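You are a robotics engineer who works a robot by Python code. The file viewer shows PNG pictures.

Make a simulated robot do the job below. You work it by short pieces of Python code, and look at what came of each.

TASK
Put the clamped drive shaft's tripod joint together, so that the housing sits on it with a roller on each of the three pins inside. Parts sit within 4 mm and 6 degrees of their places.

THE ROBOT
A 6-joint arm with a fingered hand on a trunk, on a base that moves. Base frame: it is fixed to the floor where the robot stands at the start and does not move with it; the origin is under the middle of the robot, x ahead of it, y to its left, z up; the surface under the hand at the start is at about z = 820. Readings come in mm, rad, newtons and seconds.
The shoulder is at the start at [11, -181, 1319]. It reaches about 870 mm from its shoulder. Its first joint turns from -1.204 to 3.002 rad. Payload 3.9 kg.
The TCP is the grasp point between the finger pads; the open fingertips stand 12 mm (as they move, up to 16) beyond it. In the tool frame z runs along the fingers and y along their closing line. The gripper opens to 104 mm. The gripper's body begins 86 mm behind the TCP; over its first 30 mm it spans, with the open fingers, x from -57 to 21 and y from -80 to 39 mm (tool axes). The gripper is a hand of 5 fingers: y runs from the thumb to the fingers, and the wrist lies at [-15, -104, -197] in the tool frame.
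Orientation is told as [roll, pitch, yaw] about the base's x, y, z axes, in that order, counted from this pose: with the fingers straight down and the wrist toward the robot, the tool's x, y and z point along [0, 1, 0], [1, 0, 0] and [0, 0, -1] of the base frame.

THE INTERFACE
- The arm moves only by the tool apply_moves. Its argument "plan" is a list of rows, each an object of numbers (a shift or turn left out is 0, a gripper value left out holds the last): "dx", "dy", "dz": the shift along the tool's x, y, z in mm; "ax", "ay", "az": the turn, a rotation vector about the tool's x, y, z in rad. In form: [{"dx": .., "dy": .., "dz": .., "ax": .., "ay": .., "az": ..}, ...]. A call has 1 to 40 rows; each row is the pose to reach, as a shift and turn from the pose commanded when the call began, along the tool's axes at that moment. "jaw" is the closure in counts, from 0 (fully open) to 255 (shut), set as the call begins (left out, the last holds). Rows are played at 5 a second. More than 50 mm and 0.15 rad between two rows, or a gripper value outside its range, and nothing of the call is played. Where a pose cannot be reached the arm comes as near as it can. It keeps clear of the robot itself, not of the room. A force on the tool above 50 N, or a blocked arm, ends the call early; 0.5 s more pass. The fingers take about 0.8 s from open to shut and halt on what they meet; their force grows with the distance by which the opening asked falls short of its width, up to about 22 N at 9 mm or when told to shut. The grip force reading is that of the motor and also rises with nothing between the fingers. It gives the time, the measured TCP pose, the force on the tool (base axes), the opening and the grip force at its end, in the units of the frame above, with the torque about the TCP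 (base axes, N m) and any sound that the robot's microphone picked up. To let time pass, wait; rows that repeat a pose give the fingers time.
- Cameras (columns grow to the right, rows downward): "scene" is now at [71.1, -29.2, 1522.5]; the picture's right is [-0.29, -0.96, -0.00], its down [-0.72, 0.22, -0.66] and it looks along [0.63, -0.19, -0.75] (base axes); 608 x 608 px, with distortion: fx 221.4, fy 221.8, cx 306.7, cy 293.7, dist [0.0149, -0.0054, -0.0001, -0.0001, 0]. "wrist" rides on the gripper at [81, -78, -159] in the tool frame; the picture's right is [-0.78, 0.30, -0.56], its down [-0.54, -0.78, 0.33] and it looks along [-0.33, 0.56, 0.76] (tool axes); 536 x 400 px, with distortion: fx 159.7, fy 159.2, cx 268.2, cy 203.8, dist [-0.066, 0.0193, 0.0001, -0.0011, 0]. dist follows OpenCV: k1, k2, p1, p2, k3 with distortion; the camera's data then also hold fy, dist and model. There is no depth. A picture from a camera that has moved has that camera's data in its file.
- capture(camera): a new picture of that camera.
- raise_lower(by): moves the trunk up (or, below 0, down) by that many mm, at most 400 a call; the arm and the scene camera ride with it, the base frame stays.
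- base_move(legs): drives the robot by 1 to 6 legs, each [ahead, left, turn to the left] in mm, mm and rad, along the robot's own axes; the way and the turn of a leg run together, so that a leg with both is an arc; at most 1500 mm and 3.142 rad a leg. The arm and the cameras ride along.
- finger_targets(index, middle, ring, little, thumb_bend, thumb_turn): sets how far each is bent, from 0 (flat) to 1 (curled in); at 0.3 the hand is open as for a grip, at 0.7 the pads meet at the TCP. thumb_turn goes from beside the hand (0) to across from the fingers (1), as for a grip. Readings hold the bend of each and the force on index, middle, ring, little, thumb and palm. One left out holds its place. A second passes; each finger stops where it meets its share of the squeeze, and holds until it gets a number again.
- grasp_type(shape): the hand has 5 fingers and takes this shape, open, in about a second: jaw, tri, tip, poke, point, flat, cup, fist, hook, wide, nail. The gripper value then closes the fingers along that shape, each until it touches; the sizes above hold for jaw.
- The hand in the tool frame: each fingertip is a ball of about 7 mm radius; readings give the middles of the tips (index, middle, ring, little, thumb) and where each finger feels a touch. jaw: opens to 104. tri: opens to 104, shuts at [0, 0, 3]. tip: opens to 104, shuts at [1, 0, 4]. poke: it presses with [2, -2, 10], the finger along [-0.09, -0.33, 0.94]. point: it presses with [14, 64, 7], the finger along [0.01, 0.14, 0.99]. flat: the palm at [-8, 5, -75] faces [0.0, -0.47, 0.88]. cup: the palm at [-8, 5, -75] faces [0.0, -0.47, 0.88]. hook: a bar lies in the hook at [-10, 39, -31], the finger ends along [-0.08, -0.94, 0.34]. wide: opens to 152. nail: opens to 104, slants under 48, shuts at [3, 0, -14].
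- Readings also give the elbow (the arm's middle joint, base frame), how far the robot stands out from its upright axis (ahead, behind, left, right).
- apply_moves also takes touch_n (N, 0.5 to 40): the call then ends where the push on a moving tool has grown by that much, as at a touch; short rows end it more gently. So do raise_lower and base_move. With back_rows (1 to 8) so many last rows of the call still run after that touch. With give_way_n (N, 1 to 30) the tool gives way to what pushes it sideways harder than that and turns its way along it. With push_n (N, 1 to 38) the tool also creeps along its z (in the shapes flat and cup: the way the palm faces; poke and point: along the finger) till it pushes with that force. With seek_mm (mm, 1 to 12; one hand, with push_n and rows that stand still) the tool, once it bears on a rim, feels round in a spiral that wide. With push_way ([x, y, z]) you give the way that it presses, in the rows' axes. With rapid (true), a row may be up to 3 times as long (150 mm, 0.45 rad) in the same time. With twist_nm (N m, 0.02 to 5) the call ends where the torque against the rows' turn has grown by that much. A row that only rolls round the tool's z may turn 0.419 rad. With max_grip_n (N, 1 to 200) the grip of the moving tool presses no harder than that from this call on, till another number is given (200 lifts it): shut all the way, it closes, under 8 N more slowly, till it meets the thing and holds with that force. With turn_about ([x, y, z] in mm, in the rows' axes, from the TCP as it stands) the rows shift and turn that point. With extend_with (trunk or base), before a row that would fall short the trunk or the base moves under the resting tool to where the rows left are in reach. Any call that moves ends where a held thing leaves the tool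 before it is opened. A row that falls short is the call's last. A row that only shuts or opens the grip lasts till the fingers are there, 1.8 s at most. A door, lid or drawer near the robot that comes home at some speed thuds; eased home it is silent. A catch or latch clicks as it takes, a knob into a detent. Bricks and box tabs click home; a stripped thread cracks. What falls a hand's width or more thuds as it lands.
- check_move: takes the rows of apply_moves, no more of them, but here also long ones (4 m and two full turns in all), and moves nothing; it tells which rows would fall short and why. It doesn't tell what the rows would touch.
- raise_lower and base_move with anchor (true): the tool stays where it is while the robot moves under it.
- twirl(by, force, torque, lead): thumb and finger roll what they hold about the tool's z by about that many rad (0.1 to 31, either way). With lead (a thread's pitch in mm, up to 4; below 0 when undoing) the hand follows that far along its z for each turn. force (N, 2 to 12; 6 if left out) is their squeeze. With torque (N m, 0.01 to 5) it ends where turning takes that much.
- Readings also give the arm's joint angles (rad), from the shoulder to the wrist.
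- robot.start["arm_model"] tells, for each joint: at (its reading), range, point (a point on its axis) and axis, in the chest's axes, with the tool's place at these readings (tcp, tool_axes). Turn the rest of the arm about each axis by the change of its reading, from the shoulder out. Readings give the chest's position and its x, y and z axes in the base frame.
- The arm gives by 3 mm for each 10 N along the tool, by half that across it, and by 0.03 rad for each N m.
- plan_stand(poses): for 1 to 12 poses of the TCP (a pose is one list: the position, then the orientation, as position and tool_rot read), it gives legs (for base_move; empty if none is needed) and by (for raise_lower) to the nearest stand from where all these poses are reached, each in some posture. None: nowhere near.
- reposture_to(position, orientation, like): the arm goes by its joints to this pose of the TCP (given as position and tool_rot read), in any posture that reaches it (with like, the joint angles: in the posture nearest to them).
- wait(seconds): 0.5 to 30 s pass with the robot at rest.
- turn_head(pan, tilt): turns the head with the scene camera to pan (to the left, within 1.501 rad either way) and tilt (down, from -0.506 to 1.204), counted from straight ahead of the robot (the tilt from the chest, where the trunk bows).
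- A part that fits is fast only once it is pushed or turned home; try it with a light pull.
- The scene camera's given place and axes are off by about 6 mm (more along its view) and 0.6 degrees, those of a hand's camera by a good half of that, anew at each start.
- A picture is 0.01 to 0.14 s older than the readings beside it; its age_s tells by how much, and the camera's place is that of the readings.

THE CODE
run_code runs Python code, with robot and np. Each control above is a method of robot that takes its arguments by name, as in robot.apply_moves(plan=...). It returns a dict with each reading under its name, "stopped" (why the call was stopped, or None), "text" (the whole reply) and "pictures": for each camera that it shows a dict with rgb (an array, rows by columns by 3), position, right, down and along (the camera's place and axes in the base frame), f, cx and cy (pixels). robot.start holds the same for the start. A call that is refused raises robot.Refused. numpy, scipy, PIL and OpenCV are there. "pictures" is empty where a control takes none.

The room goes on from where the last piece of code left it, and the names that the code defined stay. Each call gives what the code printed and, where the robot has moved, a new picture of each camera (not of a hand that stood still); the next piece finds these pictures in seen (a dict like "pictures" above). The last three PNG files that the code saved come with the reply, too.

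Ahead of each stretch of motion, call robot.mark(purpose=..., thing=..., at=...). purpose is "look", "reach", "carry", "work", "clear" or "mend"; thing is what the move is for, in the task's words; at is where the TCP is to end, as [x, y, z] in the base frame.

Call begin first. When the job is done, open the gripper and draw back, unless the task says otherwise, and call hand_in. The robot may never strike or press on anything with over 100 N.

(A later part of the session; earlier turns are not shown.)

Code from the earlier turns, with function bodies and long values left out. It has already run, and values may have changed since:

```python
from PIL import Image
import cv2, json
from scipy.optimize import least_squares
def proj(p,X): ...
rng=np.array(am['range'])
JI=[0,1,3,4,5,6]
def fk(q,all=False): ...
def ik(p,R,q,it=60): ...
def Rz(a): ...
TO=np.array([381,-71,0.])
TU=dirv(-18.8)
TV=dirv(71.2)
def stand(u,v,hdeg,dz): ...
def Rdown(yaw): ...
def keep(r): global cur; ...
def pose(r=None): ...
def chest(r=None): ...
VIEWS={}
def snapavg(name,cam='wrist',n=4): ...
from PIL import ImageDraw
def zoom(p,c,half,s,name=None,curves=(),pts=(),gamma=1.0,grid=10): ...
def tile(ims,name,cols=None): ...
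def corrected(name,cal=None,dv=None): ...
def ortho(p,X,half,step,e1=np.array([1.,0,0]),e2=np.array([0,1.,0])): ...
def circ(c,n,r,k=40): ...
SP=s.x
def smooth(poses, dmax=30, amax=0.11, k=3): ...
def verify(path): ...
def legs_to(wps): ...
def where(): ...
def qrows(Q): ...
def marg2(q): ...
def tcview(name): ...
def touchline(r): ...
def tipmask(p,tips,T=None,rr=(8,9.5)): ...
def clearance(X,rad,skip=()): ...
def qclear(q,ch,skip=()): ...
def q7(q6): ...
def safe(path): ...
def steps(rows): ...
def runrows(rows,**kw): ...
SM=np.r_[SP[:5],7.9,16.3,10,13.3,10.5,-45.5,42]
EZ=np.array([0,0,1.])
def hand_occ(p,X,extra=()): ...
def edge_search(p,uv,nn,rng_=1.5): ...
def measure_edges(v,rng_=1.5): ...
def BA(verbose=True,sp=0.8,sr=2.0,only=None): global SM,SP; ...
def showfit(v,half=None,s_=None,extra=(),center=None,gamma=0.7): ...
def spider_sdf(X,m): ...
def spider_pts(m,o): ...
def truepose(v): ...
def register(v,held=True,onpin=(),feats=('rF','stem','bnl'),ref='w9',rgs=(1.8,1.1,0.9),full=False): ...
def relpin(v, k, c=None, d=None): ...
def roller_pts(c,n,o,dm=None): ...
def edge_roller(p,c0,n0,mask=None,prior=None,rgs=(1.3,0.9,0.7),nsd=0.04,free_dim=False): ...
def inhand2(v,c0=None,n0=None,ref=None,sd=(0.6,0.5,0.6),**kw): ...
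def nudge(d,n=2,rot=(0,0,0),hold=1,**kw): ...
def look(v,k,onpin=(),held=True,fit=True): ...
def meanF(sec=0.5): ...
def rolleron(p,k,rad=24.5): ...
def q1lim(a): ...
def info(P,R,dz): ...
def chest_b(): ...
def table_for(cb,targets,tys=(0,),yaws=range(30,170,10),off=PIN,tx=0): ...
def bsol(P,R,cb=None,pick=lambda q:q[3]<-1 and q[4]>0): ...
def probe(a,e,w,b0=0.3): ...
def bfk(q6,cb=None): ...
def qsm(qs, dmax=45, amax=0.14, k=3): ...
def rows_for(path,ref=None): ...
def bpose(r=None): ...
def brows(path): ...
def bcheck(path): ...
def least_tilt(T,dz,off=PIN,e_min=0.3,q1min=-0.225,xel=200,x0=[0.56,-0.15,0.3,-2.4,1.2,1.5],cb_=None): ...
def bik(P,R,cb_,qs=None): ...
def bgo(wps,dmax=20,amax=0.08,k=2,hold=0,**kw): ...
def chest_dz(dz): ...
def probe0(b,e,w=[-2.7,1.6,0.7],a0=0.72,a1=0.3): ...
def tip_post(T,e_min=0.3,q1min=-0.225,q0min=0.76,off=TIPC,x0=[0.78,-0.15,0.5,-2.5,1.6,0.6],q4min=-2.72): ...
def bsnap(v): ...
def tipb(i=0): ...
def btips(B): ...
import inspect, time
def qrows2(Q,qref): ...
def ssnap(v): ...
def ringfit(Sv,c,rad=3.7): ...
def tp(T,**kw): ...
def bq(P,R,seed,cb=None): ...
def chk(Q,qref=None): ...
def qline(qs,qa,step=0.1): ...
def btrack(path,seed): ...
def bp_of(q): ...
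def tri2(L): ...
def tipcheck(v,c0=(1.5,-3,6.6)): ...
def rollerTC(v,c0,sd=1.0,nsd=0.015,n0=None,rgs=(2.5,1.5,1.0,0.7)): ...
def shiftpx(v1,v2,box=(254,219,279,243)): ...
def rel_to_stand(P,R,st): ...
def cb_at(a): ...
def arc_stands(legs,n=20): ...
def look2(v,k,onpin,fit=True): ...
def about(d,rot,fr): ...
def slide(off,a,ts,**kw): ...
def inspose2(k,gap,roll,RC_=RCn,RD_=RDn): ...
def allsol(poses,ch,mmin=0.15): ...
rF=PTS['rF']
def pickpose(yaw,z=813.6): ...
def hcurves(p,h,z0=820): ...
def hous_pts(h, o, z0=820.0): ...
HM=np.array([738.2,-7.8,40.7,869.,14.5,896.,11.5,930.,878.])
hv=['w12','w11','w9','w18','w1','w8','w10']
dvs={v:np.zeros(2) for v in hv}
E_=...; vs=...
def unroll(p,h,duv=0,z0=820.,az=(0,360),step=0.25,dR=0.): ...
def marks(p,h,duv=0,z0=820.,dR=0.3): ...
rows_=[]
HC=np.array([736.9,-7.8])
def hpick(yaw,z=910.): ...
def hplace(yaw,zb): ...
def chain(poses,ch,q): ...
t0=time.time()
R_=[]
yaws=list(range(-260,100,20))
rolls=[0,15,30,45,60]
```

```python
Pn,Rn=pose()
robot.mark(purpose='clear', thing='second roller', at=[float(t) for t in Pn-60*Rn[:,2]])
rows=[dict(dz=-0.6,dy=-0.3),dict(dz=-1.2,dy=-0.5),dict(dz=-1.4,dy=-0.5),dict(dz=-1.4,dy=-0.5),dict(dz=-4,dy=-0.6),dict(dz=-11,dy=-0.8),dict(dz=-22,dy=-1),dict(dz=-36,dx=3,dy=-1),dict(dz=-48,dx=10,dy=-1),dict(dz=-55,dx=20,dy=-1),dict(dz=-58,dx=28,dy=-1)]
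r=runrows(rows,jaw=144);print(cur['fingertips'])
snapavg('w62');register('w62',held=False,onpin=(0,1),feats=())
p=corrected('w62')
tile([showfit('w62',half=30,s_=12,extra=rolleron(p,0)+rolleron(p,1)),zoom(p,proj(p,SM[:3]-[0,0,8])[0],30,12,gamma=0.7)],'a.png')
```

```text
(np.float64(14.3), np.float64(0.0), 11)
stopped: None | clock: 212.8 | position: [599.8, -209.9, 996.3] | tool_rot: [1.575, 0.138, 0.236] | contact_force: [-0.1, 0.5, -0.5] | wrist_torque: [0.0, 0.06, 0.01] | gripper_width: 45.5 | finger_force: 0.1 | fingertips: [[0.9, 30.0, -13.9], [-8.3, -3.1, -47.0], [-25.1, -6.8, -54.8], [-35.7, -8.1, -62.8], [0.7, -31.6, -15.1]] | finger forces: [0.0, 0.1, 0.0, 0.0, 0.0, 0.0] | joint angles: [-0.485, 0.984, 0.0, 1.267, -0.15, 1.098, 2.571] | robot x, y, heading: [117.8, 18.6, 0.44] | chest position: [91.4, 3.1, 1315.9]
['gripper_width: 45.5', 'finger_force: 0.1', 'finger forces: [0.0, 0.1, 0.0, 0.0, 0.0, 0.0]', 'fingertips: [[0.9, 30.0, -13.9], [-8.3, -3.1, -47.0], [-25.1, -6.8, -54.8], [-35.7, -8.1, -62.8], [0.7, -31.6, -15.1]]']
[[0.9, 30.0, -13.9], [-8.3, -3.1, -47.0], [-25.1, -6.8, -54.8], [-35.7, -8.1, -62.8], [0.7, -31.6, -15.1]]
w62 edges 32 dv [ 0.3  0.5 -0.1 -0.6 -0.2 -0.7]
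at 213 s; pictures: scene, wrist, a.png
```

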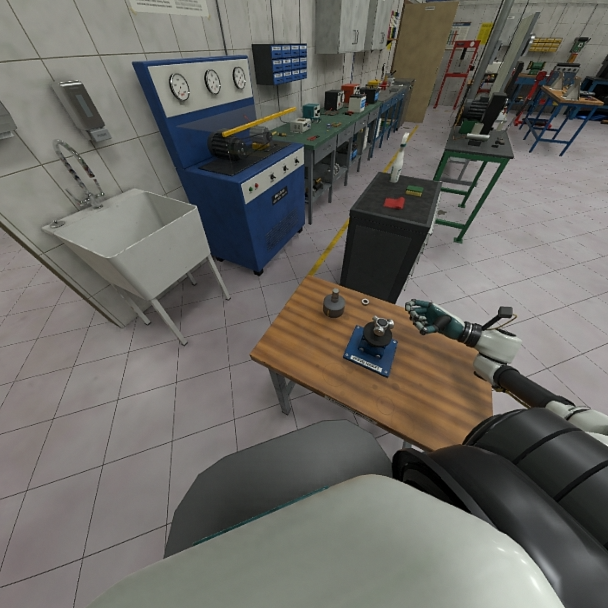

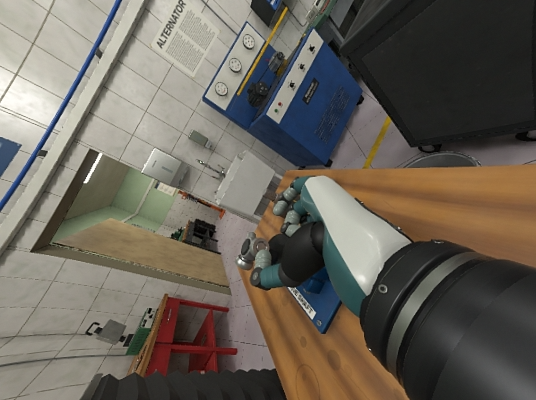

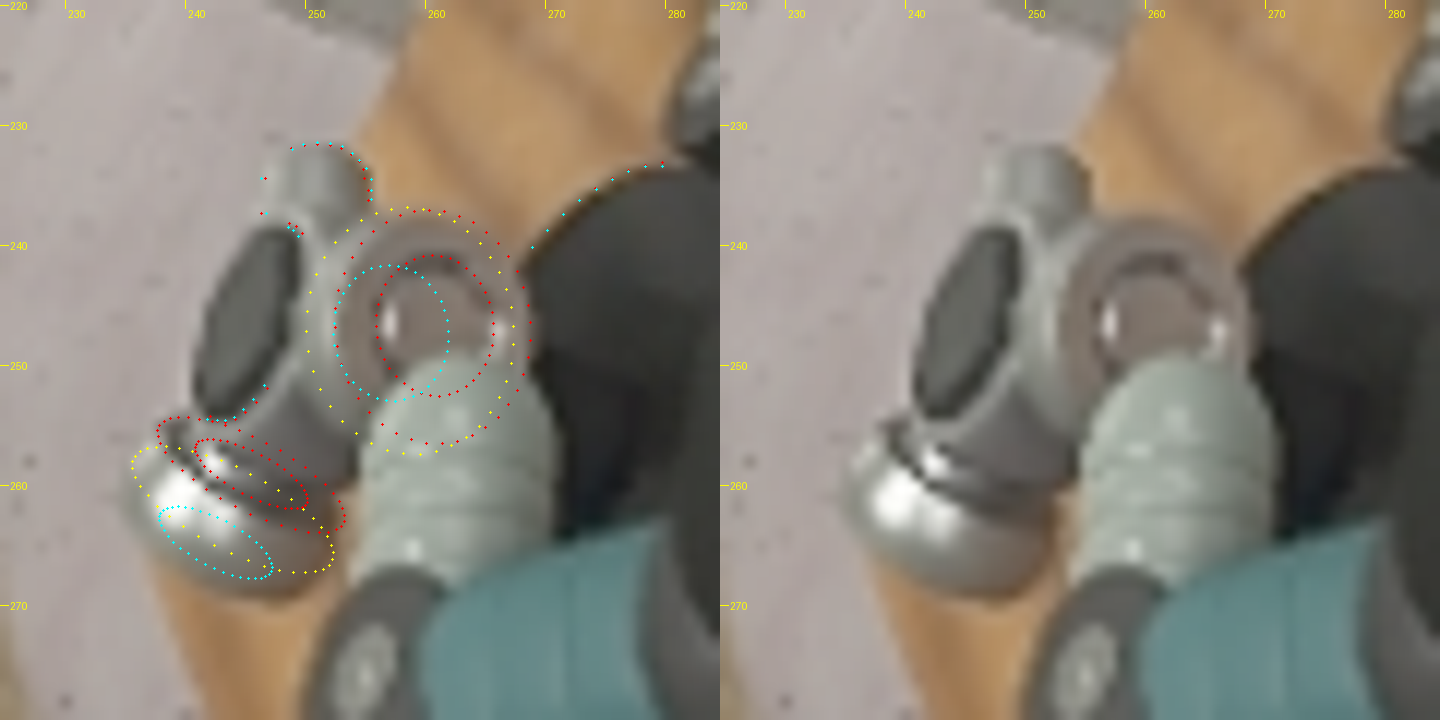

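```python
snapavg('s62','scene');S=corrected('s62')
ctr=TO+300*TU+600*TV;ctr[2]=0
o=ortho(S,ctr,1200,2.4,e1=-TV,e2=-TU);im=Image.fromarray((255*(o/255.)**0.8).astype(np.uint8));d=ImageDraw.Draw(im)
px=lambda u,v:((1200-(v-600))/2.4,(1200-(u-300))/2.4)
for u in range(-800,1501,200):
    for v in range(-600,1801,200):
        X,Y=px(u,v);d.ellipse([X-1.5,Y-1.5,X+1.5,Y+1.5],fill='red')
        if u==-800 or v==1800: d.text((X+2,Y-10),f'{u},{v}',fill='red')
d.polygon([px(0,-355),px(440,-355),px(440,355),px(0,355)],outline='yellow')
for u,v in [(-278,0),(-300,420),(-130,680),(400,655)]:
    X,Y=px(u,v);d.ellipse([X-125,Y-125,X+125,Y+125],outline='cyan')
im.save('z.png')
```

```text
at 213 s; pictures: z.png
```

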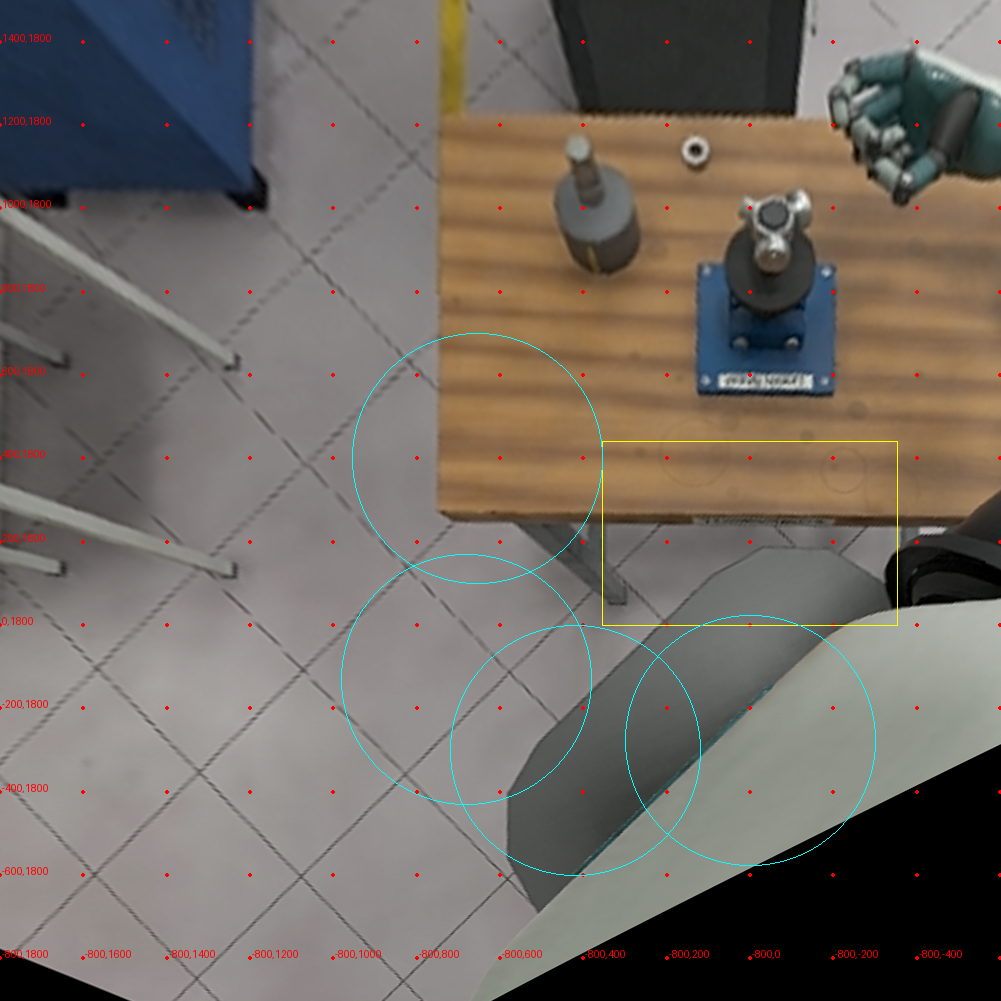

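```python
STB=(400,655,-82);chB=stand(*STB,-2)
for y in (-185,-175,-165,-155):
    Q,m=chain([pickpose(y),pickpose(y,870),pickpose(y,920)],chB,q7([0.5,0.06,1.2,2.55,1.65,-1.7]))
    print(y,None if Q is None else ([q[JI].round(2).tolist() for q in Q],round(m,2),qclear(Q[0],chB,skip=('table',))))
qa=np.array(cur['joint angles'])[JI];ch=chest()
def spath(qa,qb,q4m,n=200,w=0.5,bump=np.zeros(6)):
    t=np.linspace(0,1,n);s=np.clip((t-(0.5-w))/(2*w),0,1);s=s*s*(3-2*s)
    Q=qa+(qb-qa)*t[:,None];Q[:,3]=qa[3]+(qb[3]-qa[3])*s;Q[:,5]=qa[5]+(qb[5]-qa[5])*s
    Q[:,4]+=(q4m-(qa[4]+qb[4])/2)*np.sin(np.pi*t)**1.0;Q+=bump*np.sin(np.pi*t)[:,None]
    return Q
def pathstat(Q,ch):
    F=[fk(q7(q)) for q in Q];P=np.array([ch[0]+ch[1]@f[0] for f in F])
    L=np.linalg.norm(np.diff(P,axis=0),axis=1).sum();A=sum(np.linalg.norm(cv2.Rodrigues(b[1]@a[1].T)[0]) for a,b in zip(F[:-1],F[1:]))
    return P,round(L),round(A,2)
qb=np.array([0.75,0.12,1.35,2.55,1.45,-1.7]);print('carry tcp',(chest_b()[0]+chest_b()[1]@fk(q7(qb))[0]).round(),(chest_b()[1]@fk(q7(qb))[1])[:,2].round(2))
for q4m in (0.2,0.4,0.7,1.25):
  for w in (0.3,0.5):
    Q=spath(qa,qb,q4m,w=w);P,L,A=pathstat(Q,ch)
    print(q4m,w,'len',L,'rot',A,'z',P[:,2].min().round(),P[:,2].max().round(),min(qclear(q7(q),ch) for q in Q[::4]),P[::40].round().tolist())
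```

```text
-185 None
-175 ([[0.51, 0.04, 1.16, 2.53, 1.68, -1.61], [0.51, 0.04, 1.35, 2.51, 1.83, -1.72], [0.54, 0.04, 1.48, 2.48, 1.95, -1.82]], np.float64(0.05), (28.4, 'housing', 13))
-165 ([[0.45, 0.05, 1.27, 2.55, 1.61, -1.77], [0.45, 0.05, 1.45, 2.54, 1.76, -1.87], [0.48, 0.06, 1.57, 2.52, 1.88, -1.96]], np.float64(0.13), (31.8, 'housing', 13))
-155 ([[0.39, 0.07, 1.35, 2.6, 1.52, -1.92], [0.4, 0.08, 1.52, 2.61, 1.68, -2.01], [0.43, 0.09, 1.64, 2.6, 1.8, -2.09]], np.float64(0.2), (36.6, 'housing', 16))
carry tcp [ 676. -299. 1042.] [ 0.52 -0.07 -0.85]
0.2 0.3 len 528 rot 2.66 z 958.0 1042.0 (-48.9, 'spider', 25) [[598.0, -209.0, 1000.0], [728.0, -197.0, 983.0], [818.0, -202.0, 978.0], [875.0, -109.0, 960.0], [895.0, -15.0, 991.0]]
0.2 0.5 len 549 rot 2.49 z 956.0 1042.0 (-48.6, 'spider', 25) [[598.0, -209.0, 1000.0], [740.0, -226.0, 988.0], [819.0, -212.0, 958.0], [877.0, -118.0, 986.0], [910.0, -50.0, 1021.0]]
0.4 0.3 len 558 rot 2.81 z 955.0 1042.0 (-49.0, 'spider', 25) [[598.0, -209.0, 1000.0], [712.0, -184.0, 1000.0], [811.0, -200.0, 1020.0], [879.0, -151.0, 966.0], [887.0, -33.0, 974.0]]
0.4 0.5 len 532 rot 2.61 z 995.0 1042.0 (-43.4, 'spider', 25) [[598.0, -209.0, 1000.0], [728.0, -215.0, 1008.0], [818.0, -219.0, 999.0], [880.0, -157.0, 1002.0], [904.0, -71.0, 1009.0]]
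0.7 0.3 len 688 rot 3.34 z 931.0 1078.0 (-41.4, 'boot', 25) [[598.0, -209.0, 1000.0], [685.0, -169.0, 1024.0], [787.0, -202.0, 1078.0], [870.0, -213.0, 974.0], [870.0, -58.0, 951.0]]
0.7 0.5 len 582 rot 3.11 z 990.0 1059.0 (-42.1, 'boot', 25) [[598.0, -209.0, 1000.0], [705.0, -202.0, 1038.0], [801.0, -233.0, 1058.0], [870.0, -215.0, 1024.0], [889.0, -101.0, 990.0]]
1.25 0.3 len 949 rot 4.94 z 895.0 1158.0 (-49.3, 'boot', 25) [[598.0, -209.0, 1000.0], [627.0, -156.0, 1065.0], [707.0, -219.0, 1158.0], [811.0, -311.0, 982.0], [825.0, -98.0, 916.0]]
1.25 0.5 len 784 rot 4.52 z 960.0 1143.0 (-46.8, 'boot', 25) [[598.0, -209.0, 1000.0], [651.0, -192.0, 1085.0], [731.0, -263.0, 1142.0], [809.0, -309.0, 1051.0], [847.0, -148.0, 960.0]]
at 213 s; pictures: none, as the robot has not moved
```

```python
legsB=legs_to([(-235,590,-28),STB]);print(legsB)
cbn=chest_b();AS=arc_stands(legsB,12)
def driveclear(q):
    return min(qclear(q7(q),(np.r_[p_,0]+Rz(h_)@cbn[0],Rz(h_)@cbn[1])) for p_,h_ in AS)
out=[]
for qb in ([0.55,0.15,1.85,2.55,1.75,-1.9],[0.5,0.2,1.95,2.55,1.6,-1.9],[0.6,0.15,1.7,2.55,1.55,-1.8],[0.45,0.15,1.85,2.55,1.55,-1.9]):
    qb=np.array(qb);f=fk(q7(qb));print(qb,'tcp',(cbn[0]+cbn[1]@f[0]).round(),(cbn[1]@f[1])[:,2].round(2),driveclear(qb))
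    for q4m in (0.35,0.55):
      for b0,b2 in ((0,0),(0,0.2),(0.1,0.1),(0.15,0.25)):
        Q=spath(qa,qb,q4m,w=0.45,bump=np.array([b0,0,b2,0,0,0]));P,L,A=pathstat(Q,ch)
        print('    ',q4m,b0,b2,'len',L,'rot',A,'z',P[:,2].min().round(),P[:,2].max().round(),min(qclear(q7(q),ch) for q in Q[12::4]))
```

```text
[[225.56588133540174, 570.3923109851947, -0.9286921905584125], [492.0402024081033, 443.7284744555734, -0.9424777960769379]]
[ 0.55  0.15  1.85  2.55  1.75 -1.9 ] tcp [ 576. -295. 1075.] [ 0.46 -0.1  -0.88] (99.4, 'spider', 28)
     0.35 0 0 len 446 rot 2.89 z 997.0 1075.0 (-55.2, 'spider', 25)
     0.35 0 0.2 len 461 rot 3.07 z 1000.0 1156.0 (-20.3, 'spider', 25)
     0.35 0.1 0.1 len 507 rot 3.09 z 1000.0 1168.0 (-11.7, 'spider', 25)
     0.35 0.15 0.25 len 611 rot 3.33 z 1000.0 1257.0 (7.8, 'spider', 34)
     0.55 0 0 len 456 rot 3.1 z 1000.0 1076.0 (-59.1, 'spider', 25)
     0.55 0 0.2 len 483 rot 3.29 z 1000.0 1163.0 (-29.2, 'spider', 25)
     0.55 0.1 0.1 len 526 rot 3.32 z 1000.0 1176.0 (-19.7, 'spider', 25)
     0.55 0.15 0.25 len 630 rot 3.57 z 1000.0 1267.0 (7.8, 'spider', 34)
[ 0.5   0.2   1.95  2.55  1.6  -1.9 ] tcp [ 582. -313. 1113.] [ 0.6  -0.17 -0.78] (95.8, 'spider', 28)
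     0.35 0 0 len 416 rot 2.73 z 998.0 1113.0 (-46.6, 'spider', 25)
     0.35 0 0.2 len 421 rot 2.91 z 1000.0 1173.0 (-13.6, 'spider', 34)
     0.35 0.1 0.1 len 467 rot 2.93 z 1000.0 1185.0 (-2.5, 'spider', 25)
     0.35 0.15 0.25 len 572 rot 3.17 z 1000.0 1271.0 (9.9, 'spider', 34)
     0.55 0 0 len 428 rot 2.93 z 1000.0 1113.0 (-51.7, 'spider', 25)
     0.55 0 0.2 len 443 rot 3.13 z 1000.0 1178.0 (-19.1, 'spider', 25)
     0.55 0.1 0.1 len 486 rot 3.15 z 1000.0 1190.0 (-11.0, 'spider', 25)
     0.55 0.15 0.25 len 590 rot 3.41 z 1000.0 1279.0 (9.9, 'spider', 34)
[ 0.6   0.15  1.7   2.55  1.55 -1.8 ] tcp [ 625. -303. 1078.] [ 0.56 -0.11 -0.82] (94.2, 'spider', 28)
     0.35 0 0 len 457 rot 2.66 z 997.0 1078.0 (-58.3, 'spider', 25)
     0.35 0 0.2 len 442 rot 2.84 z 1000.0 1132.0 (-29.8, 'spider', 25)
     0.35 0.1 0.1 len 491 rot 2.86 z 1000.0 1145.0 (-18.3, 'spider', 25)
     0.35 0.15 0.25 len 582 rot 3.09 z 1000.0 1236.0 (10.2, 'spider', 34)
     0.55 0 0 len 477 rot 2.89 z 1000.0 1078.0 (-56.7, 'spider', 25)
     0.55 0 0.2 len 477 rot 3.08 z 1000.0 1143.0 (-35.7, 'spider', 25)
     0.55 0.1 0.1 len 520 rot 3.11 z 1000.0 1157.0 (-24.9, 'spider', 25)
     0.55 0.15 0.25 len 611 rot 3.36 z 1000.0 1249.0 (10.2, 'spider', 34)
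[ 0.45  0.15  1.85  2.55  1.55 -1.9 ] tcp [ 584. -295. 1047.] [ 0.52 -0.12 -0.85] (100.0, 'spider', 29)
     0.35 0 0 len 414 rot 2.69 z 996.0 1047.0 (-52.7, 'spider', 24)
     0.35 0 0.2 len 413 rot 2.87 z 1000.0 1117.0 (-33.0, 'spider', 25)
     0.35 0.1 0.1 len 462 rot 2.89 z 1000.0 1128.0 (-28.2, 'spider', 25)
     0.35 0.15 0.25 len 563 rot 3.12 z 1000.0 1220.0 (2.1, 'spider', 34)
     0.55 0 0 len 434 rot 2.91 z 999.0 1050.0 (-52.7, 'spider', 24)
     0.55 0 0.2 len 447 rot 3.1 z 1000.0 1133.0 (-38.5, 'spider', 25)
     0.55 0.1 0.1 len 491 rot 3.13 z 1000.0 1144.0 (-34.6, 'spider', 25)
     0.55 0.15 0.25 len 593 rot 3.39 z 1000.0 1235.0 (2.1, 'spider', 34)
at 213 s; pictures: none, as the robot has not moved
```

```python
qb=np.array([0.5,0.25,1.9,2.5,1.6,-1.85])
def bez(ctrl,n=60):
    from scipy.special import comb
    t=np.linspace(0,1,n)[:,None];k=len(ctrl)-1
    return sum(comb(k,i)*t**i*(1-t)**(k-i)*np.array(ctrl[i]) for i in range(k+1))
def optpath(qa,qb,ch,cmin=40,x0=None,skip=(),n=26,it=25,cstart=None):
    c0=qclear(q7(qa),ch,skip)[0];c1=qclear(q7(qb),ch,skip)[0]
    t=np.linspace(0,1,n);need=np.minimum(cmin,np.minimum(c0+t*150,c1+(1-t)*150))
    def res(x):
        Q=bez([qa,x[:6],x[6:],qb],n);F=[fk(q7(q)) for q in Q];P=np.array([f[0] for f in F])
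        dR=np.array([cv2.Rodrigues(b[1]@a[1].T)[0].ravel() for a,b in zip(F[:-1],F[1:])])
        cl=np.array([qclear_f(q7(q),ch,skip) for q in Q])
        lim=np.interp(Q[:,0],[-1.2,-0.2,0,0.1,0.2,0.5,0.75],[0.4,0.25,0.0,-0.075,-0.165,-0.22,-0.3])
        mg=np.minimum(Q-rng[JI,0],rng[JI,1]-Q)
        return np.r_[np.diff(P,axis=0).ravel()/30,dR.ravel()/0.14,np.diff(Q,axis=0).ravel()/0.35,np.maximum(need-cl,0)/3,np.maximum(0.15-mg,0).ravel()*20,np.maximum(lim+0.15-Q[:,1],0)*20]
    x0=np.r_[qa+(qb-qa)/3,qa+(qb-qa)*2/3] if x0 is None else x0
    s=least_squares(res,x0,max_nfev=it,diff_step=1e-3);return [qa,s.x[:6],s.x[6:],qb]
src=inspect.getsource(clearance).replace('def clearance','def clearance_f').replace('round(float(d.min()),1)','float(d.min())');exec(src)
exec(inspect.getsource(qclear).replace('def qclear','def qclear_f').replace('return clearance(X,np.r_[HS[:,3],[55]*8,[60]*5],skip)','return clearance_f(X,np.r_[HS[:,3],[55]*8,[60]*5],skip)[0]'))
t0=time.time()
ctrl=optpath(qa,qb,ch,x0=np.r_[[-0.4,1.4,1.9,0.2,0.5,2.0],[0.4,0.9,1.9,2.0,0.3,-1.2]])
Q=bez(ctrl,200);P,L,A=pathstat(Q,ch);print(time.time()-t0,np.round(ctrl,2),L,A,min(qclear(q7(q),ch) for q in Q[20::4]),driveclear(qb))
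print(np.c_[Q[::20],P[::20]].round(2))
```

```text
2.418675184249878 [[-0.48  0.98  1.27 -0.15  1.1   2.57]
 [-0.77  1.42  1.91  0.58  0.21  1.99]
 [-0.01  0.98  2.04  3.09  0.11 -1.12]
 [ 0.5   0.25  1.9   2.5   1.6  -1.85]] 368 2.46 (38.4, 'spider', 24) (86.7, 'spider', 28)
[[  -0.48    0.98    1.27   -0.15    1.1     2.57  597.62 -208.58  999.51]
 [  -0.54    1.09    1.45    0.12    0.86    2.32  642.34 -195.51 1035.04]
 [  -0.54    1.15    1.6     0.47    0.67    1.95  683.93 -186.17 1064.49]
 [  -0.49    1.16    1.72    0.86    0.53    1.49  716.99 -179.83 1081.61]
 [  -0.41    1.12    1.81    1.27    0.46    0.96  740.56 -168.88 1091.65]
 [  -0.29    1.05    1.88    1.68    0.46    0.4   759.65 -150.96 1104.6 ]
 [  -0.14    0.95    1.92    2.04    0.53   -0.16  780.04 -131.78 1123.37]
 [   0.02    0.81    1.95    2.33    0.67   -0.7   802.05 -116.2  1139.77]
 [   0.18    0.64    1.95    2.53    0.9    -1.18  819.27 -101.   1142.61]
 [   0.35    0.45    1.93    2.59    1.22   -1.58  820.11  -79.68 1128.35]]
at 213 s; pictures: none, as the robot has not moved
```

```python
Qr=qsm(list(bez(ctrl,60)[1:]),dmax=35,amax=0.13,k=3);print(len(Qr))
robot.mark(purpose='reach', thing='far roller', at=[float(t) for t in pickpose(-160)[0]])
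r=runrows(qrows(Qr),jaw=152);ok=r['stopped'] is None and 'out of reach' not in r['text'];print(ok)
qnow=np.array(cur['joint angles'])[JI];print(qnow-qb)
if ok and np.abs(qnow-qb).max()<0.15:
    cbn=chest_b();legsB=legs_to([(-235,590,-28),STB]);AS=arc_stands(legsB,12);cl=driveclear(qnow);print(cl)
    if cl[0]>50:
        r=keep(robot.base_move(legs=legsB));print(r['text']);where()
```

```text
26
(np.float64(32.7), np.float64(0.125), 26)
stopped: None | clock: 218.9 | position: [793.6, -51.7, 1102.2] | tool_rot: [0.596, -0.35, -1.08] | contact_force: [-0.1, -0.3, 0.0] | wrist_torque: [-0.01, -0.02, 0.0] | gripper_width: 42.8 | finger_force: 0.0 | fingertips: [[0.9, 27.7, -13.6], [-8.3, -3.1, -47.0], [-25.1, -6.8, -54.8], [-35.7, -8.1, -62.8], [1.5, -29.0, -15.4]] | finger forces: [0.0, 0.0, 0.0, 0.1, 0.1, 0.0] | joint angles: [0.496, 0.253, 0.0, 1.906, 2.501, 1.6, -1.855] | robot x, y, heading: [117.8, 18.6, 0.44] | chest position: [91.9, 6.9, 1317.0]
['gripper_width: 42.8', 'finger_force: 0.0', 'finger forces: [0.0, 0.0, 0.0, 0.1, 0.1, 0.0]', 'fingertips: [[0.9, 27.7, -13.6], [-8.3, -3.1, -47.0], [-25.1, -6.8, -54.8], [-35.7, -8.1, -62.8], [1.5, -29.0, -15.4]]']
True
[-0.004  0.003  0.006  0.001  0.    -0.005]
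(87.9, 'spider', 28)
clock: 225.8
position: [700.3, -194.8, 1102.8]
tool_rot: [0.594, -0.349, -2.956]
contact_force: [0.4, -0.2, 0.5]
wrist_torque: [0.03, 0.02, -0.02]
gripper_width: 42.8
finger_force: 0.0
shape: nail
bend: [0.63, 0.93, 0.95, 0.96, 0.41, 1.0]
finger forces: [0.0, 0.1, 0.0, 0.0, 0.1, 0.0]
fingertips: [[0.9, 27.7, -13.6], [-8.3, -3.1, -47.0], [-25.1, -6.8, -54.8], [-35.7, -8.1, -62.8], [1.5, -29.0, -15.4]]
joint angles: [0.494, 0.262, 0.0, 1.913, 2.512, 1.607, -1.854]
elbow: [732.5, 203.8, 1051.6]
trunk travel left (down, up): [-419.0, 38.0]
robot x, y, heading: [972.5, 423.6, -1.439]
stands out: [586.0, 310.0, 284.0, 407.0]
chest position: [969.2, 451.5, 1315.4]
chest axes: [[0.134, -0.991, -0.0075], [0.991, 0.134, 0.0007], [0.0003, -0.0075, 1.0]]
head pan, tilt: [-0.298, 0.845]
stops so far: 1
cut short: leg 1, 2
base u,v [401. 659.] heading -82.4
at 226 s; pictures: scene, wrist
```

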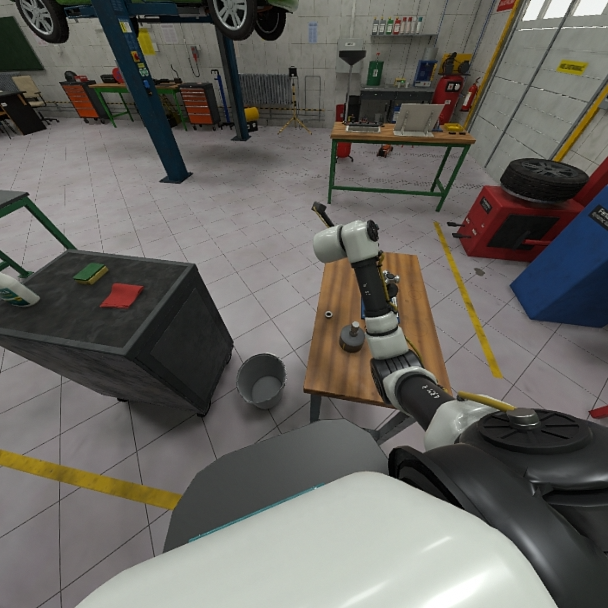

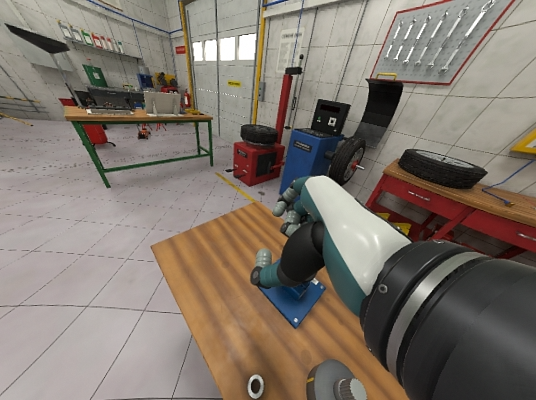

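```python
snapavg('w63');snapavg('s63','scene')
ims=[]
for v in ('w63','s63'):
    p=corrected(v);ims.append(zoom(p,proj(p,rF)[0],14,18,gamma=0.8,curves=[(proj(p,circ(rF,EZ,13.8)),'red'),(proj(p,circ(rF,EZ,8.3)),'lime')]))
p=corrected('s63');ims.append(zoom(p,proj(p,np.r_[HC,870])[0],21,12,gamma=0.8,curves=hcurves(p,HM)))
tile(ims,'z.png')
YP=-160
p1=smooth([pose(),(pickpose(YP,930)[0]+[-10,-12,0],Rdown(YP)),pickpose(YP,850)],dmax=30,amax=0.1,k=4)
Q1=verify(p1);print(len(p1),min(qclear(q,chest()) for q in Q1),marg2(Q1).min())
```

```text
model ok True 13 13 margins [1.59 0.48 1.11 0.26 0.2  0.98] min|q5| 1.62 max step 0.06 end [ 0.44  0.08  0.    1.41  2.59  1.65 -1.91]
every row is in reach
fingertips at the last pose, as now bent (base frame): [[761.0, -141.0, 864.0], [787.0, -121.0, 897.0], [785.0, -105.0, 905.0], [782.0, -94.0, 912.0], [814.0, -122.0, 865.0]]
13 (25.0, 'table', 0) 0.19889097071864592
at 226 s; pictures: scene, wrist, z.png
```

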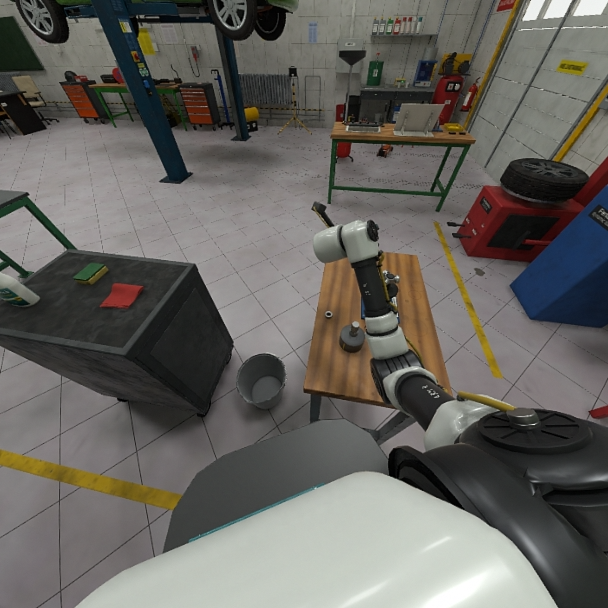

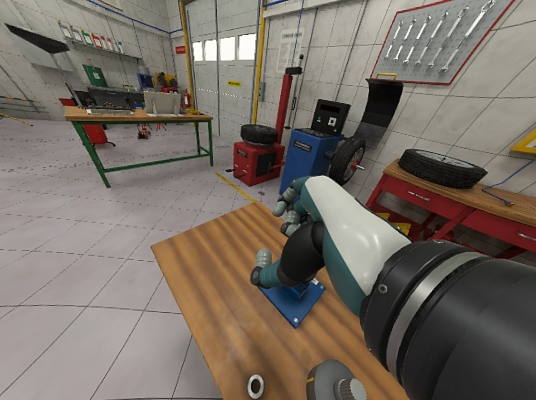

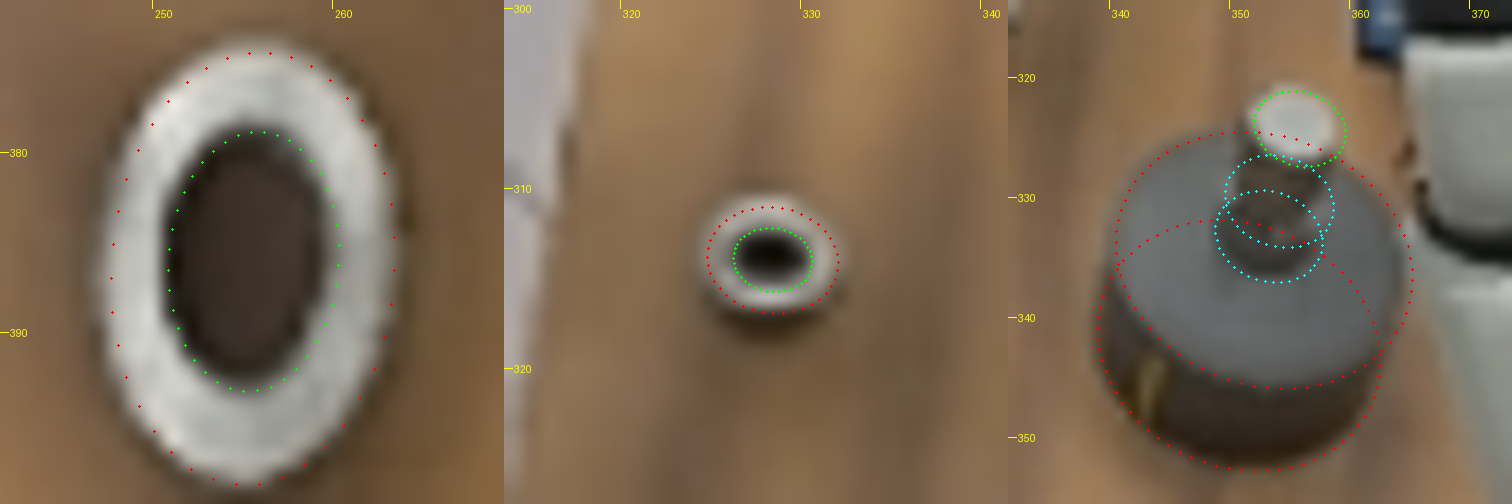

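```python
p1=smooth([pose(),(pickpose(YP,930)[0]+[-10,-12,0],Rdown(YP)),pickpose(YP,870),pickpose(YP,830)],dmax=28,amax=0.1,k=4)
Q1=safe(p1);r=runrows(rows_for(p1));print('out of reach' in r['text'])
def rollerW(v,c0,sd=0.6,nsd=0.015,rgs=(2.5,1.5,1.0,0.7),n0=None):
    Pm,Rm=pose();snapavg(v);p=tcview(v)
    n0=Rm.T@np.array([0,0,-1.]) if n0 is None else n0
    c,n,im=edge_roller(p,np.array(c0,float),n0,tipmask(p,VIEWS[v]['tips'],rr=(7.5,9)),lambda c:np.array([(c[2]-c0[2])/sd]),rgs=rgs,nsd=nsd)
    tile([im,zoom(p,proj(p,c)[0],36,8,gamma=0.7)],'z.png');print('tcp',Pm.round(1),'roller',(Pm+Rm@c).round(1));return c,n
Pm,Rm=pose();c,n=rollerW('w64',Rm.T@(np.r_[rF[:2],825.0]-Pm))
```

```text
(np.float64(27.1), np.float64(0.094), 14)
stopped: None | clock: 229.0 | position: [787.8, -131.9, 830.8] | tool_rot: [0.001, -0.002, -2.795] | contact_force: [-1.2, -0.1, -0.2] | wrist_torque: [0.01, 0.02, 0.04] | gripper_width: 42.8 | finger_force: 0.0 | fingertips: [[0.9, 27.7, -13.6], [-8.3, -3.1, -47.0], [-25.1, -6.8, -54.8], [-35.7, -8.1, -62.8], [1.5, -29.0, -15.4]] | finger forces: [0.1, 0.0, 0.0, 0.0, 0.0, 0.1] | joint angles: [0.447, 0.059, 0.0, 1.335, 2.564, 1.6, -1.876] | robot x, y, heading: [972.1, 423.9, -1.439] | chest position: [967.8, 454.8, 1315.3]
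['gripper_width: 42.8', 'finger_force: 0.0', 'finger forces: [0.1, 0.0, 0.0, 0.0, 0.0, 0.1]', 'fingertips: [[0.9, 27.7, -13.6], [-8.3, -3.1, -47.0], [-25.1, -6.8, -54.8], [-35.7, -8.1, -62.8], [1.5, -29.0, -15.4]]']
False
roller [-0.28  2.68  5.57] [ 0.004 -0.015  1.   ] [ 8.3 13.8 14.8 10.4] 94
tcp [ 787.8 -131.9  830.8] roller [ 785.2 -132.6  825.2]
at 229 s; pictures: scene, wrist, z.png
```

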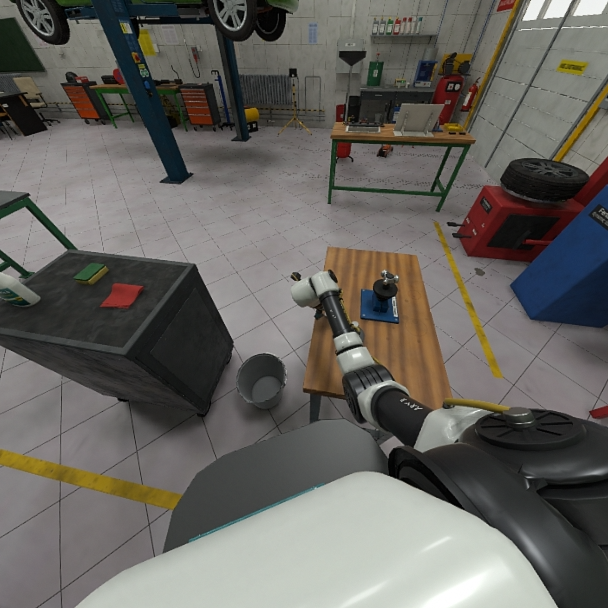

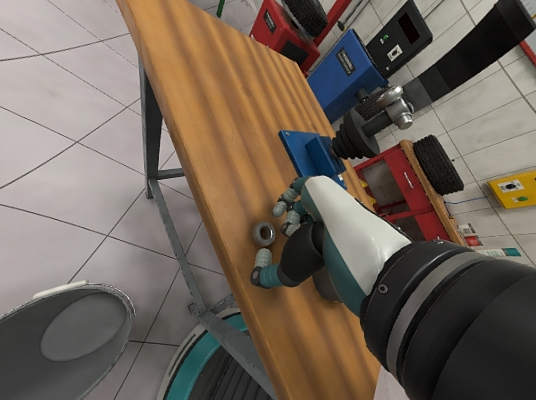

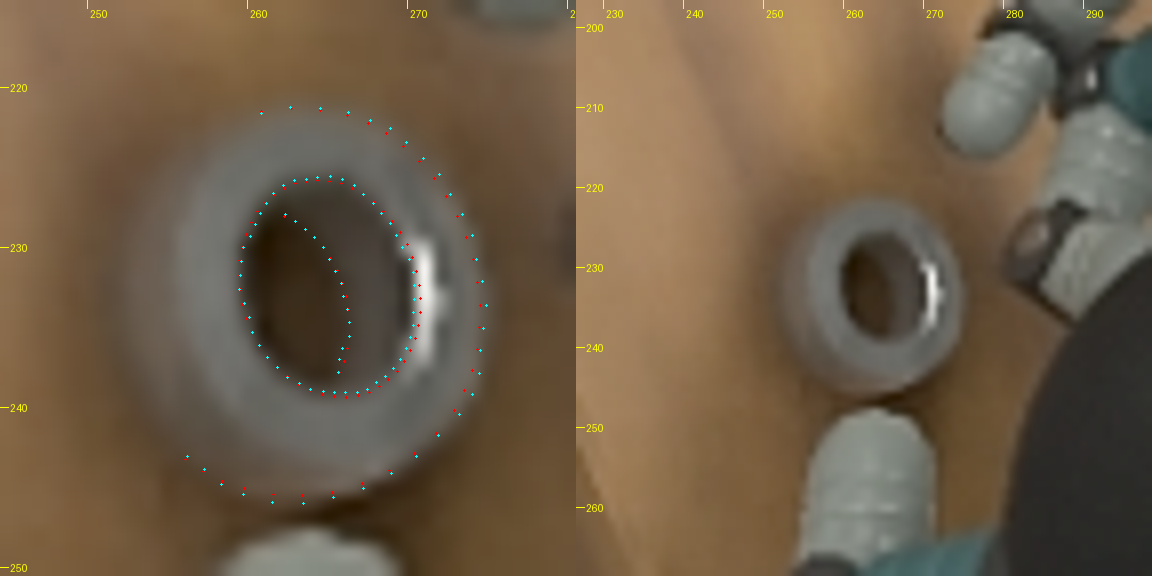

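```python
rows=[dict(dx=-1.3,dy=1.8,dz=1.5),dict(dx=-2.4,dy=3.4,dz=4.5),dict(dx=-2.4,dy=3.4,dz=9),dict(dx=-2.4,dy=3.4,dz=13),dict(dx=-2.4,dy=3.4,dz=15.2),dict(dx=-2.4,dy=3.4,dz=16.7),dict(dx=-2.4,dy=3.4,dz=17.9),dict(dx=-2.4,dy=3.4,dz=19)]
r=runrows(rows,touch_n=2.5)
c,n=rollerW('w65',(2.2,-1,-11.3))
```

```text
(np.float64(4.5), np.float64(0.0), 8)
stopped: stopped in row 8: the force on the tool changed by as much as was asked; the commanded pose now lies on the row's line, as far along as the tool got | clock: 231.3 | position: [782.1, -128.2, 812.9] | tool_rot: [0.001, -0.002, -2.795] | contact_force: [0.2, 0.2, 0.2] | wrist_torque: [0.0, 0.02, 0.0] | gripper_width: 42.3 | finger_force: 0.1 | fingertips: [[0.9, 27.7, -13.6], [-8.3, -3.1, -47.0], [-25.1, -6.8, -54.8], [-35.7, -8.1, -62.8], [2.0, -29.0, -15.2]] | finger forces: [0.5, 0.0, 0.1, 0.0, 0.0, 0.0] | joint angles: [0.442, 0.07, 0.0, 1.292, 2.573, 1.557, -1.85] | robot x, y, heading: [972.1, 423.9, -1.439] | chest position: [967.8, 454.8, 1315.3]
['gripper_width: 42.3', 'finger_force: 0.1', 'finger forces: [0.5, 0.0, 0.1, 0.0, 0.0, 0.0]', 'fingertips: [[0.9, 27.7, -13.6], [-8.3, -3.1, -47.0], [-25.1, -6.8, -54.8], [-35.7, -8.1, -62.8], [2.0, -29.0, -15.2]]', 'touch: [[4.1, 25.6, -5.6], -, -, -, -]']
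roller [  3.26  -2.18 -11.46] [ 0.007 -0.007  1.   ] [ 8.3 13.8 14.8 10.4] 98
tcp [ 782.1 -128.2  812.9] roller [ 785.3 -130.5  824.4]
at 231 s; pictures: scene, wrist, z.png
```

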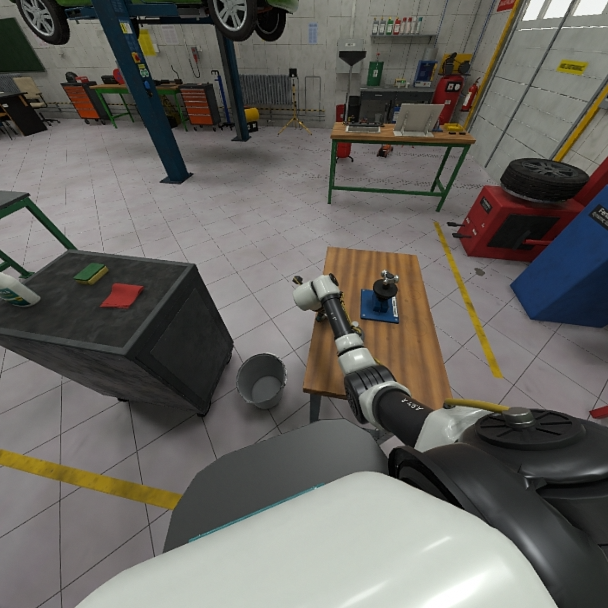

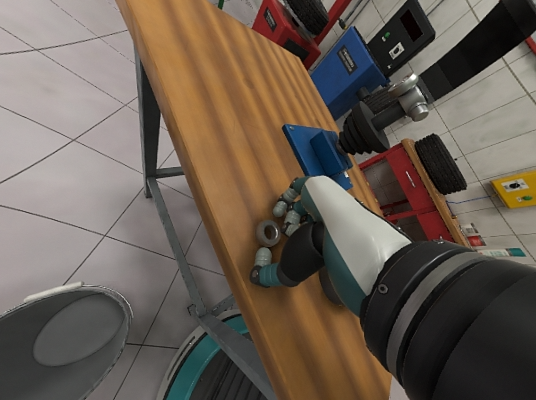

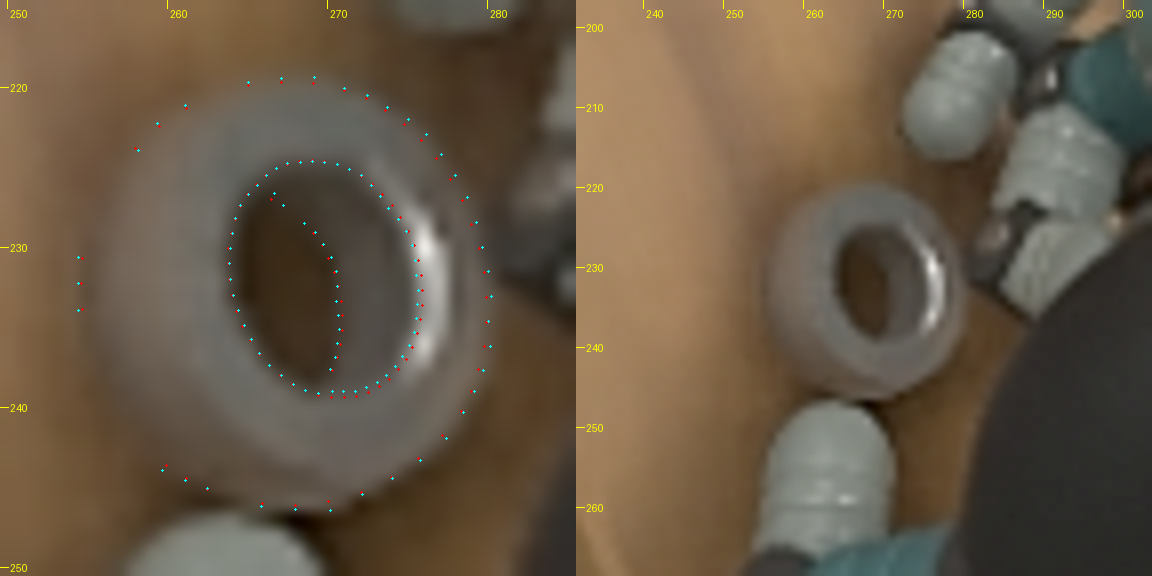

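```python
r=keep(robot.apply_moves(plan=[{}]*3,push_n=3));print(r['stopped'],r['position'],r['contact_force'],touchline(r))
r=keep(robot.apply_moves(plan=[{}]*6,push_n=3,jaw=255,max_grip_n=5));print(r['stopped'],r['position'],r['contact_force'],touchline(r))
if 20<cur['gripper_width']<27:
    robot.mark(purpose='carry', thing='far roller onto the third pin', at=[float(t) for t in inspose2(2,-11,20)[0]])
    r=runrows([dict(dz=-2.),dict(dz=-5.),dict(dz=-9.),dict(dz=-11.),dict(dz=-11.)])
c,n=rollerW('w66',(3.7,-3,-11.4),nsd=0.04)
```

```text
None [781.8, -128.3, 812.9] [-0.6, 1.9, 1.5] ['mean force: [-0.52, -0.04, 2.46]', 'gripper_width: 41.5', 'finger_force: 0.1', 'finger forces: [1.6, 0.0, 0.0, 0.0, 0.1, 0.1]', 'fingertips: [[0.9, 27.7, -13.6], [-8.3, -3.1, -47.0], [-25.1, -6.8, -54.8], [-35.7, -8.1, -62.8], [1.8, -27.2, -14.5]]', 'touch: [[5.2, 24.4, -5.8], -, -, -, -]']
None [783.4, -128.6, 812.7] [0.3, 0.1, 2.3] ['mean force: [-0.1, 0.21, 2.5]', 'gripper_width: 24.6', 'finger_force: 4.8', 'finger forces: [6.8, 0.1, 0.0, 0.0, 6.7, 0.1]', 'fingertips: [[2.5, 18.9, -13.8], [-9.7, -3.0, -57.6], [-25.3, -5.8, -63.4], [-37.3, -6.4, -68.9], [2.5, -20.4, -15.1]]', 'touch: [[3.1, 13.4, -12.9], -, -, -, [2.2, -14.1, -14.7]]']
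(np.float64(4.0), np.float64(0.0), 5)
stopped: None | clock: 235.6 | position: [782.1, -129.6, 822.5] | tool_rot: [0.001, -0.002, -2.795] | contact_force: [-0.7, -0.5, -1.0] | wrist_torque: [0.03, 0.02, 0.0] | gripper_width: 24.4 | finger_force: 5.5 | fingertips: [[2.5, 18.9, -13.8], [-9.7, -3.0, -57.6], [-25.3, -5.8, -63.4], [-36.8, -6.3, -70.2], [2.5, -20.4, -15.1]] | finger forces: [5.0, 0.1, 0.1, 0.0, 4.8, 0.0] | joint angles: [0.44, 0.072, 0.0, 1.323, 2.576, 1.583, -1.868] | robot x, y, heading: [972.1, 423.9, -1.439] | chest position: [967.8, 454.8, 1315.3]
['gripper_width: 24.4', 'finger_force: 5.5', 'finger forces: [5.0, 0.1, 0.1, 0.0, 4.8, 0.0]', 'fingertips: [[2.5, 18.9, -13.8], [-9.7, -3.0, -57.6], [-25.3, -5.8, -63.4], [-36.8, -6.3, -70.2], [2.5, -20.4, -15.1]]', 'touch: [[2.8, 14.2, -13.8], -, -, -, [2.4, -15.0, -12.8]]']
roller [  3.69   0.53 -11.46] [-0.01  -0.003  1.   ] [ 8.3 13.8 14.8 10.4] 77
tcp [ 782.1 -129.6  822.5] roller [ 782.9 -133.2  834. ]
at 236 s; pictures: scene, wrist, z.png
```

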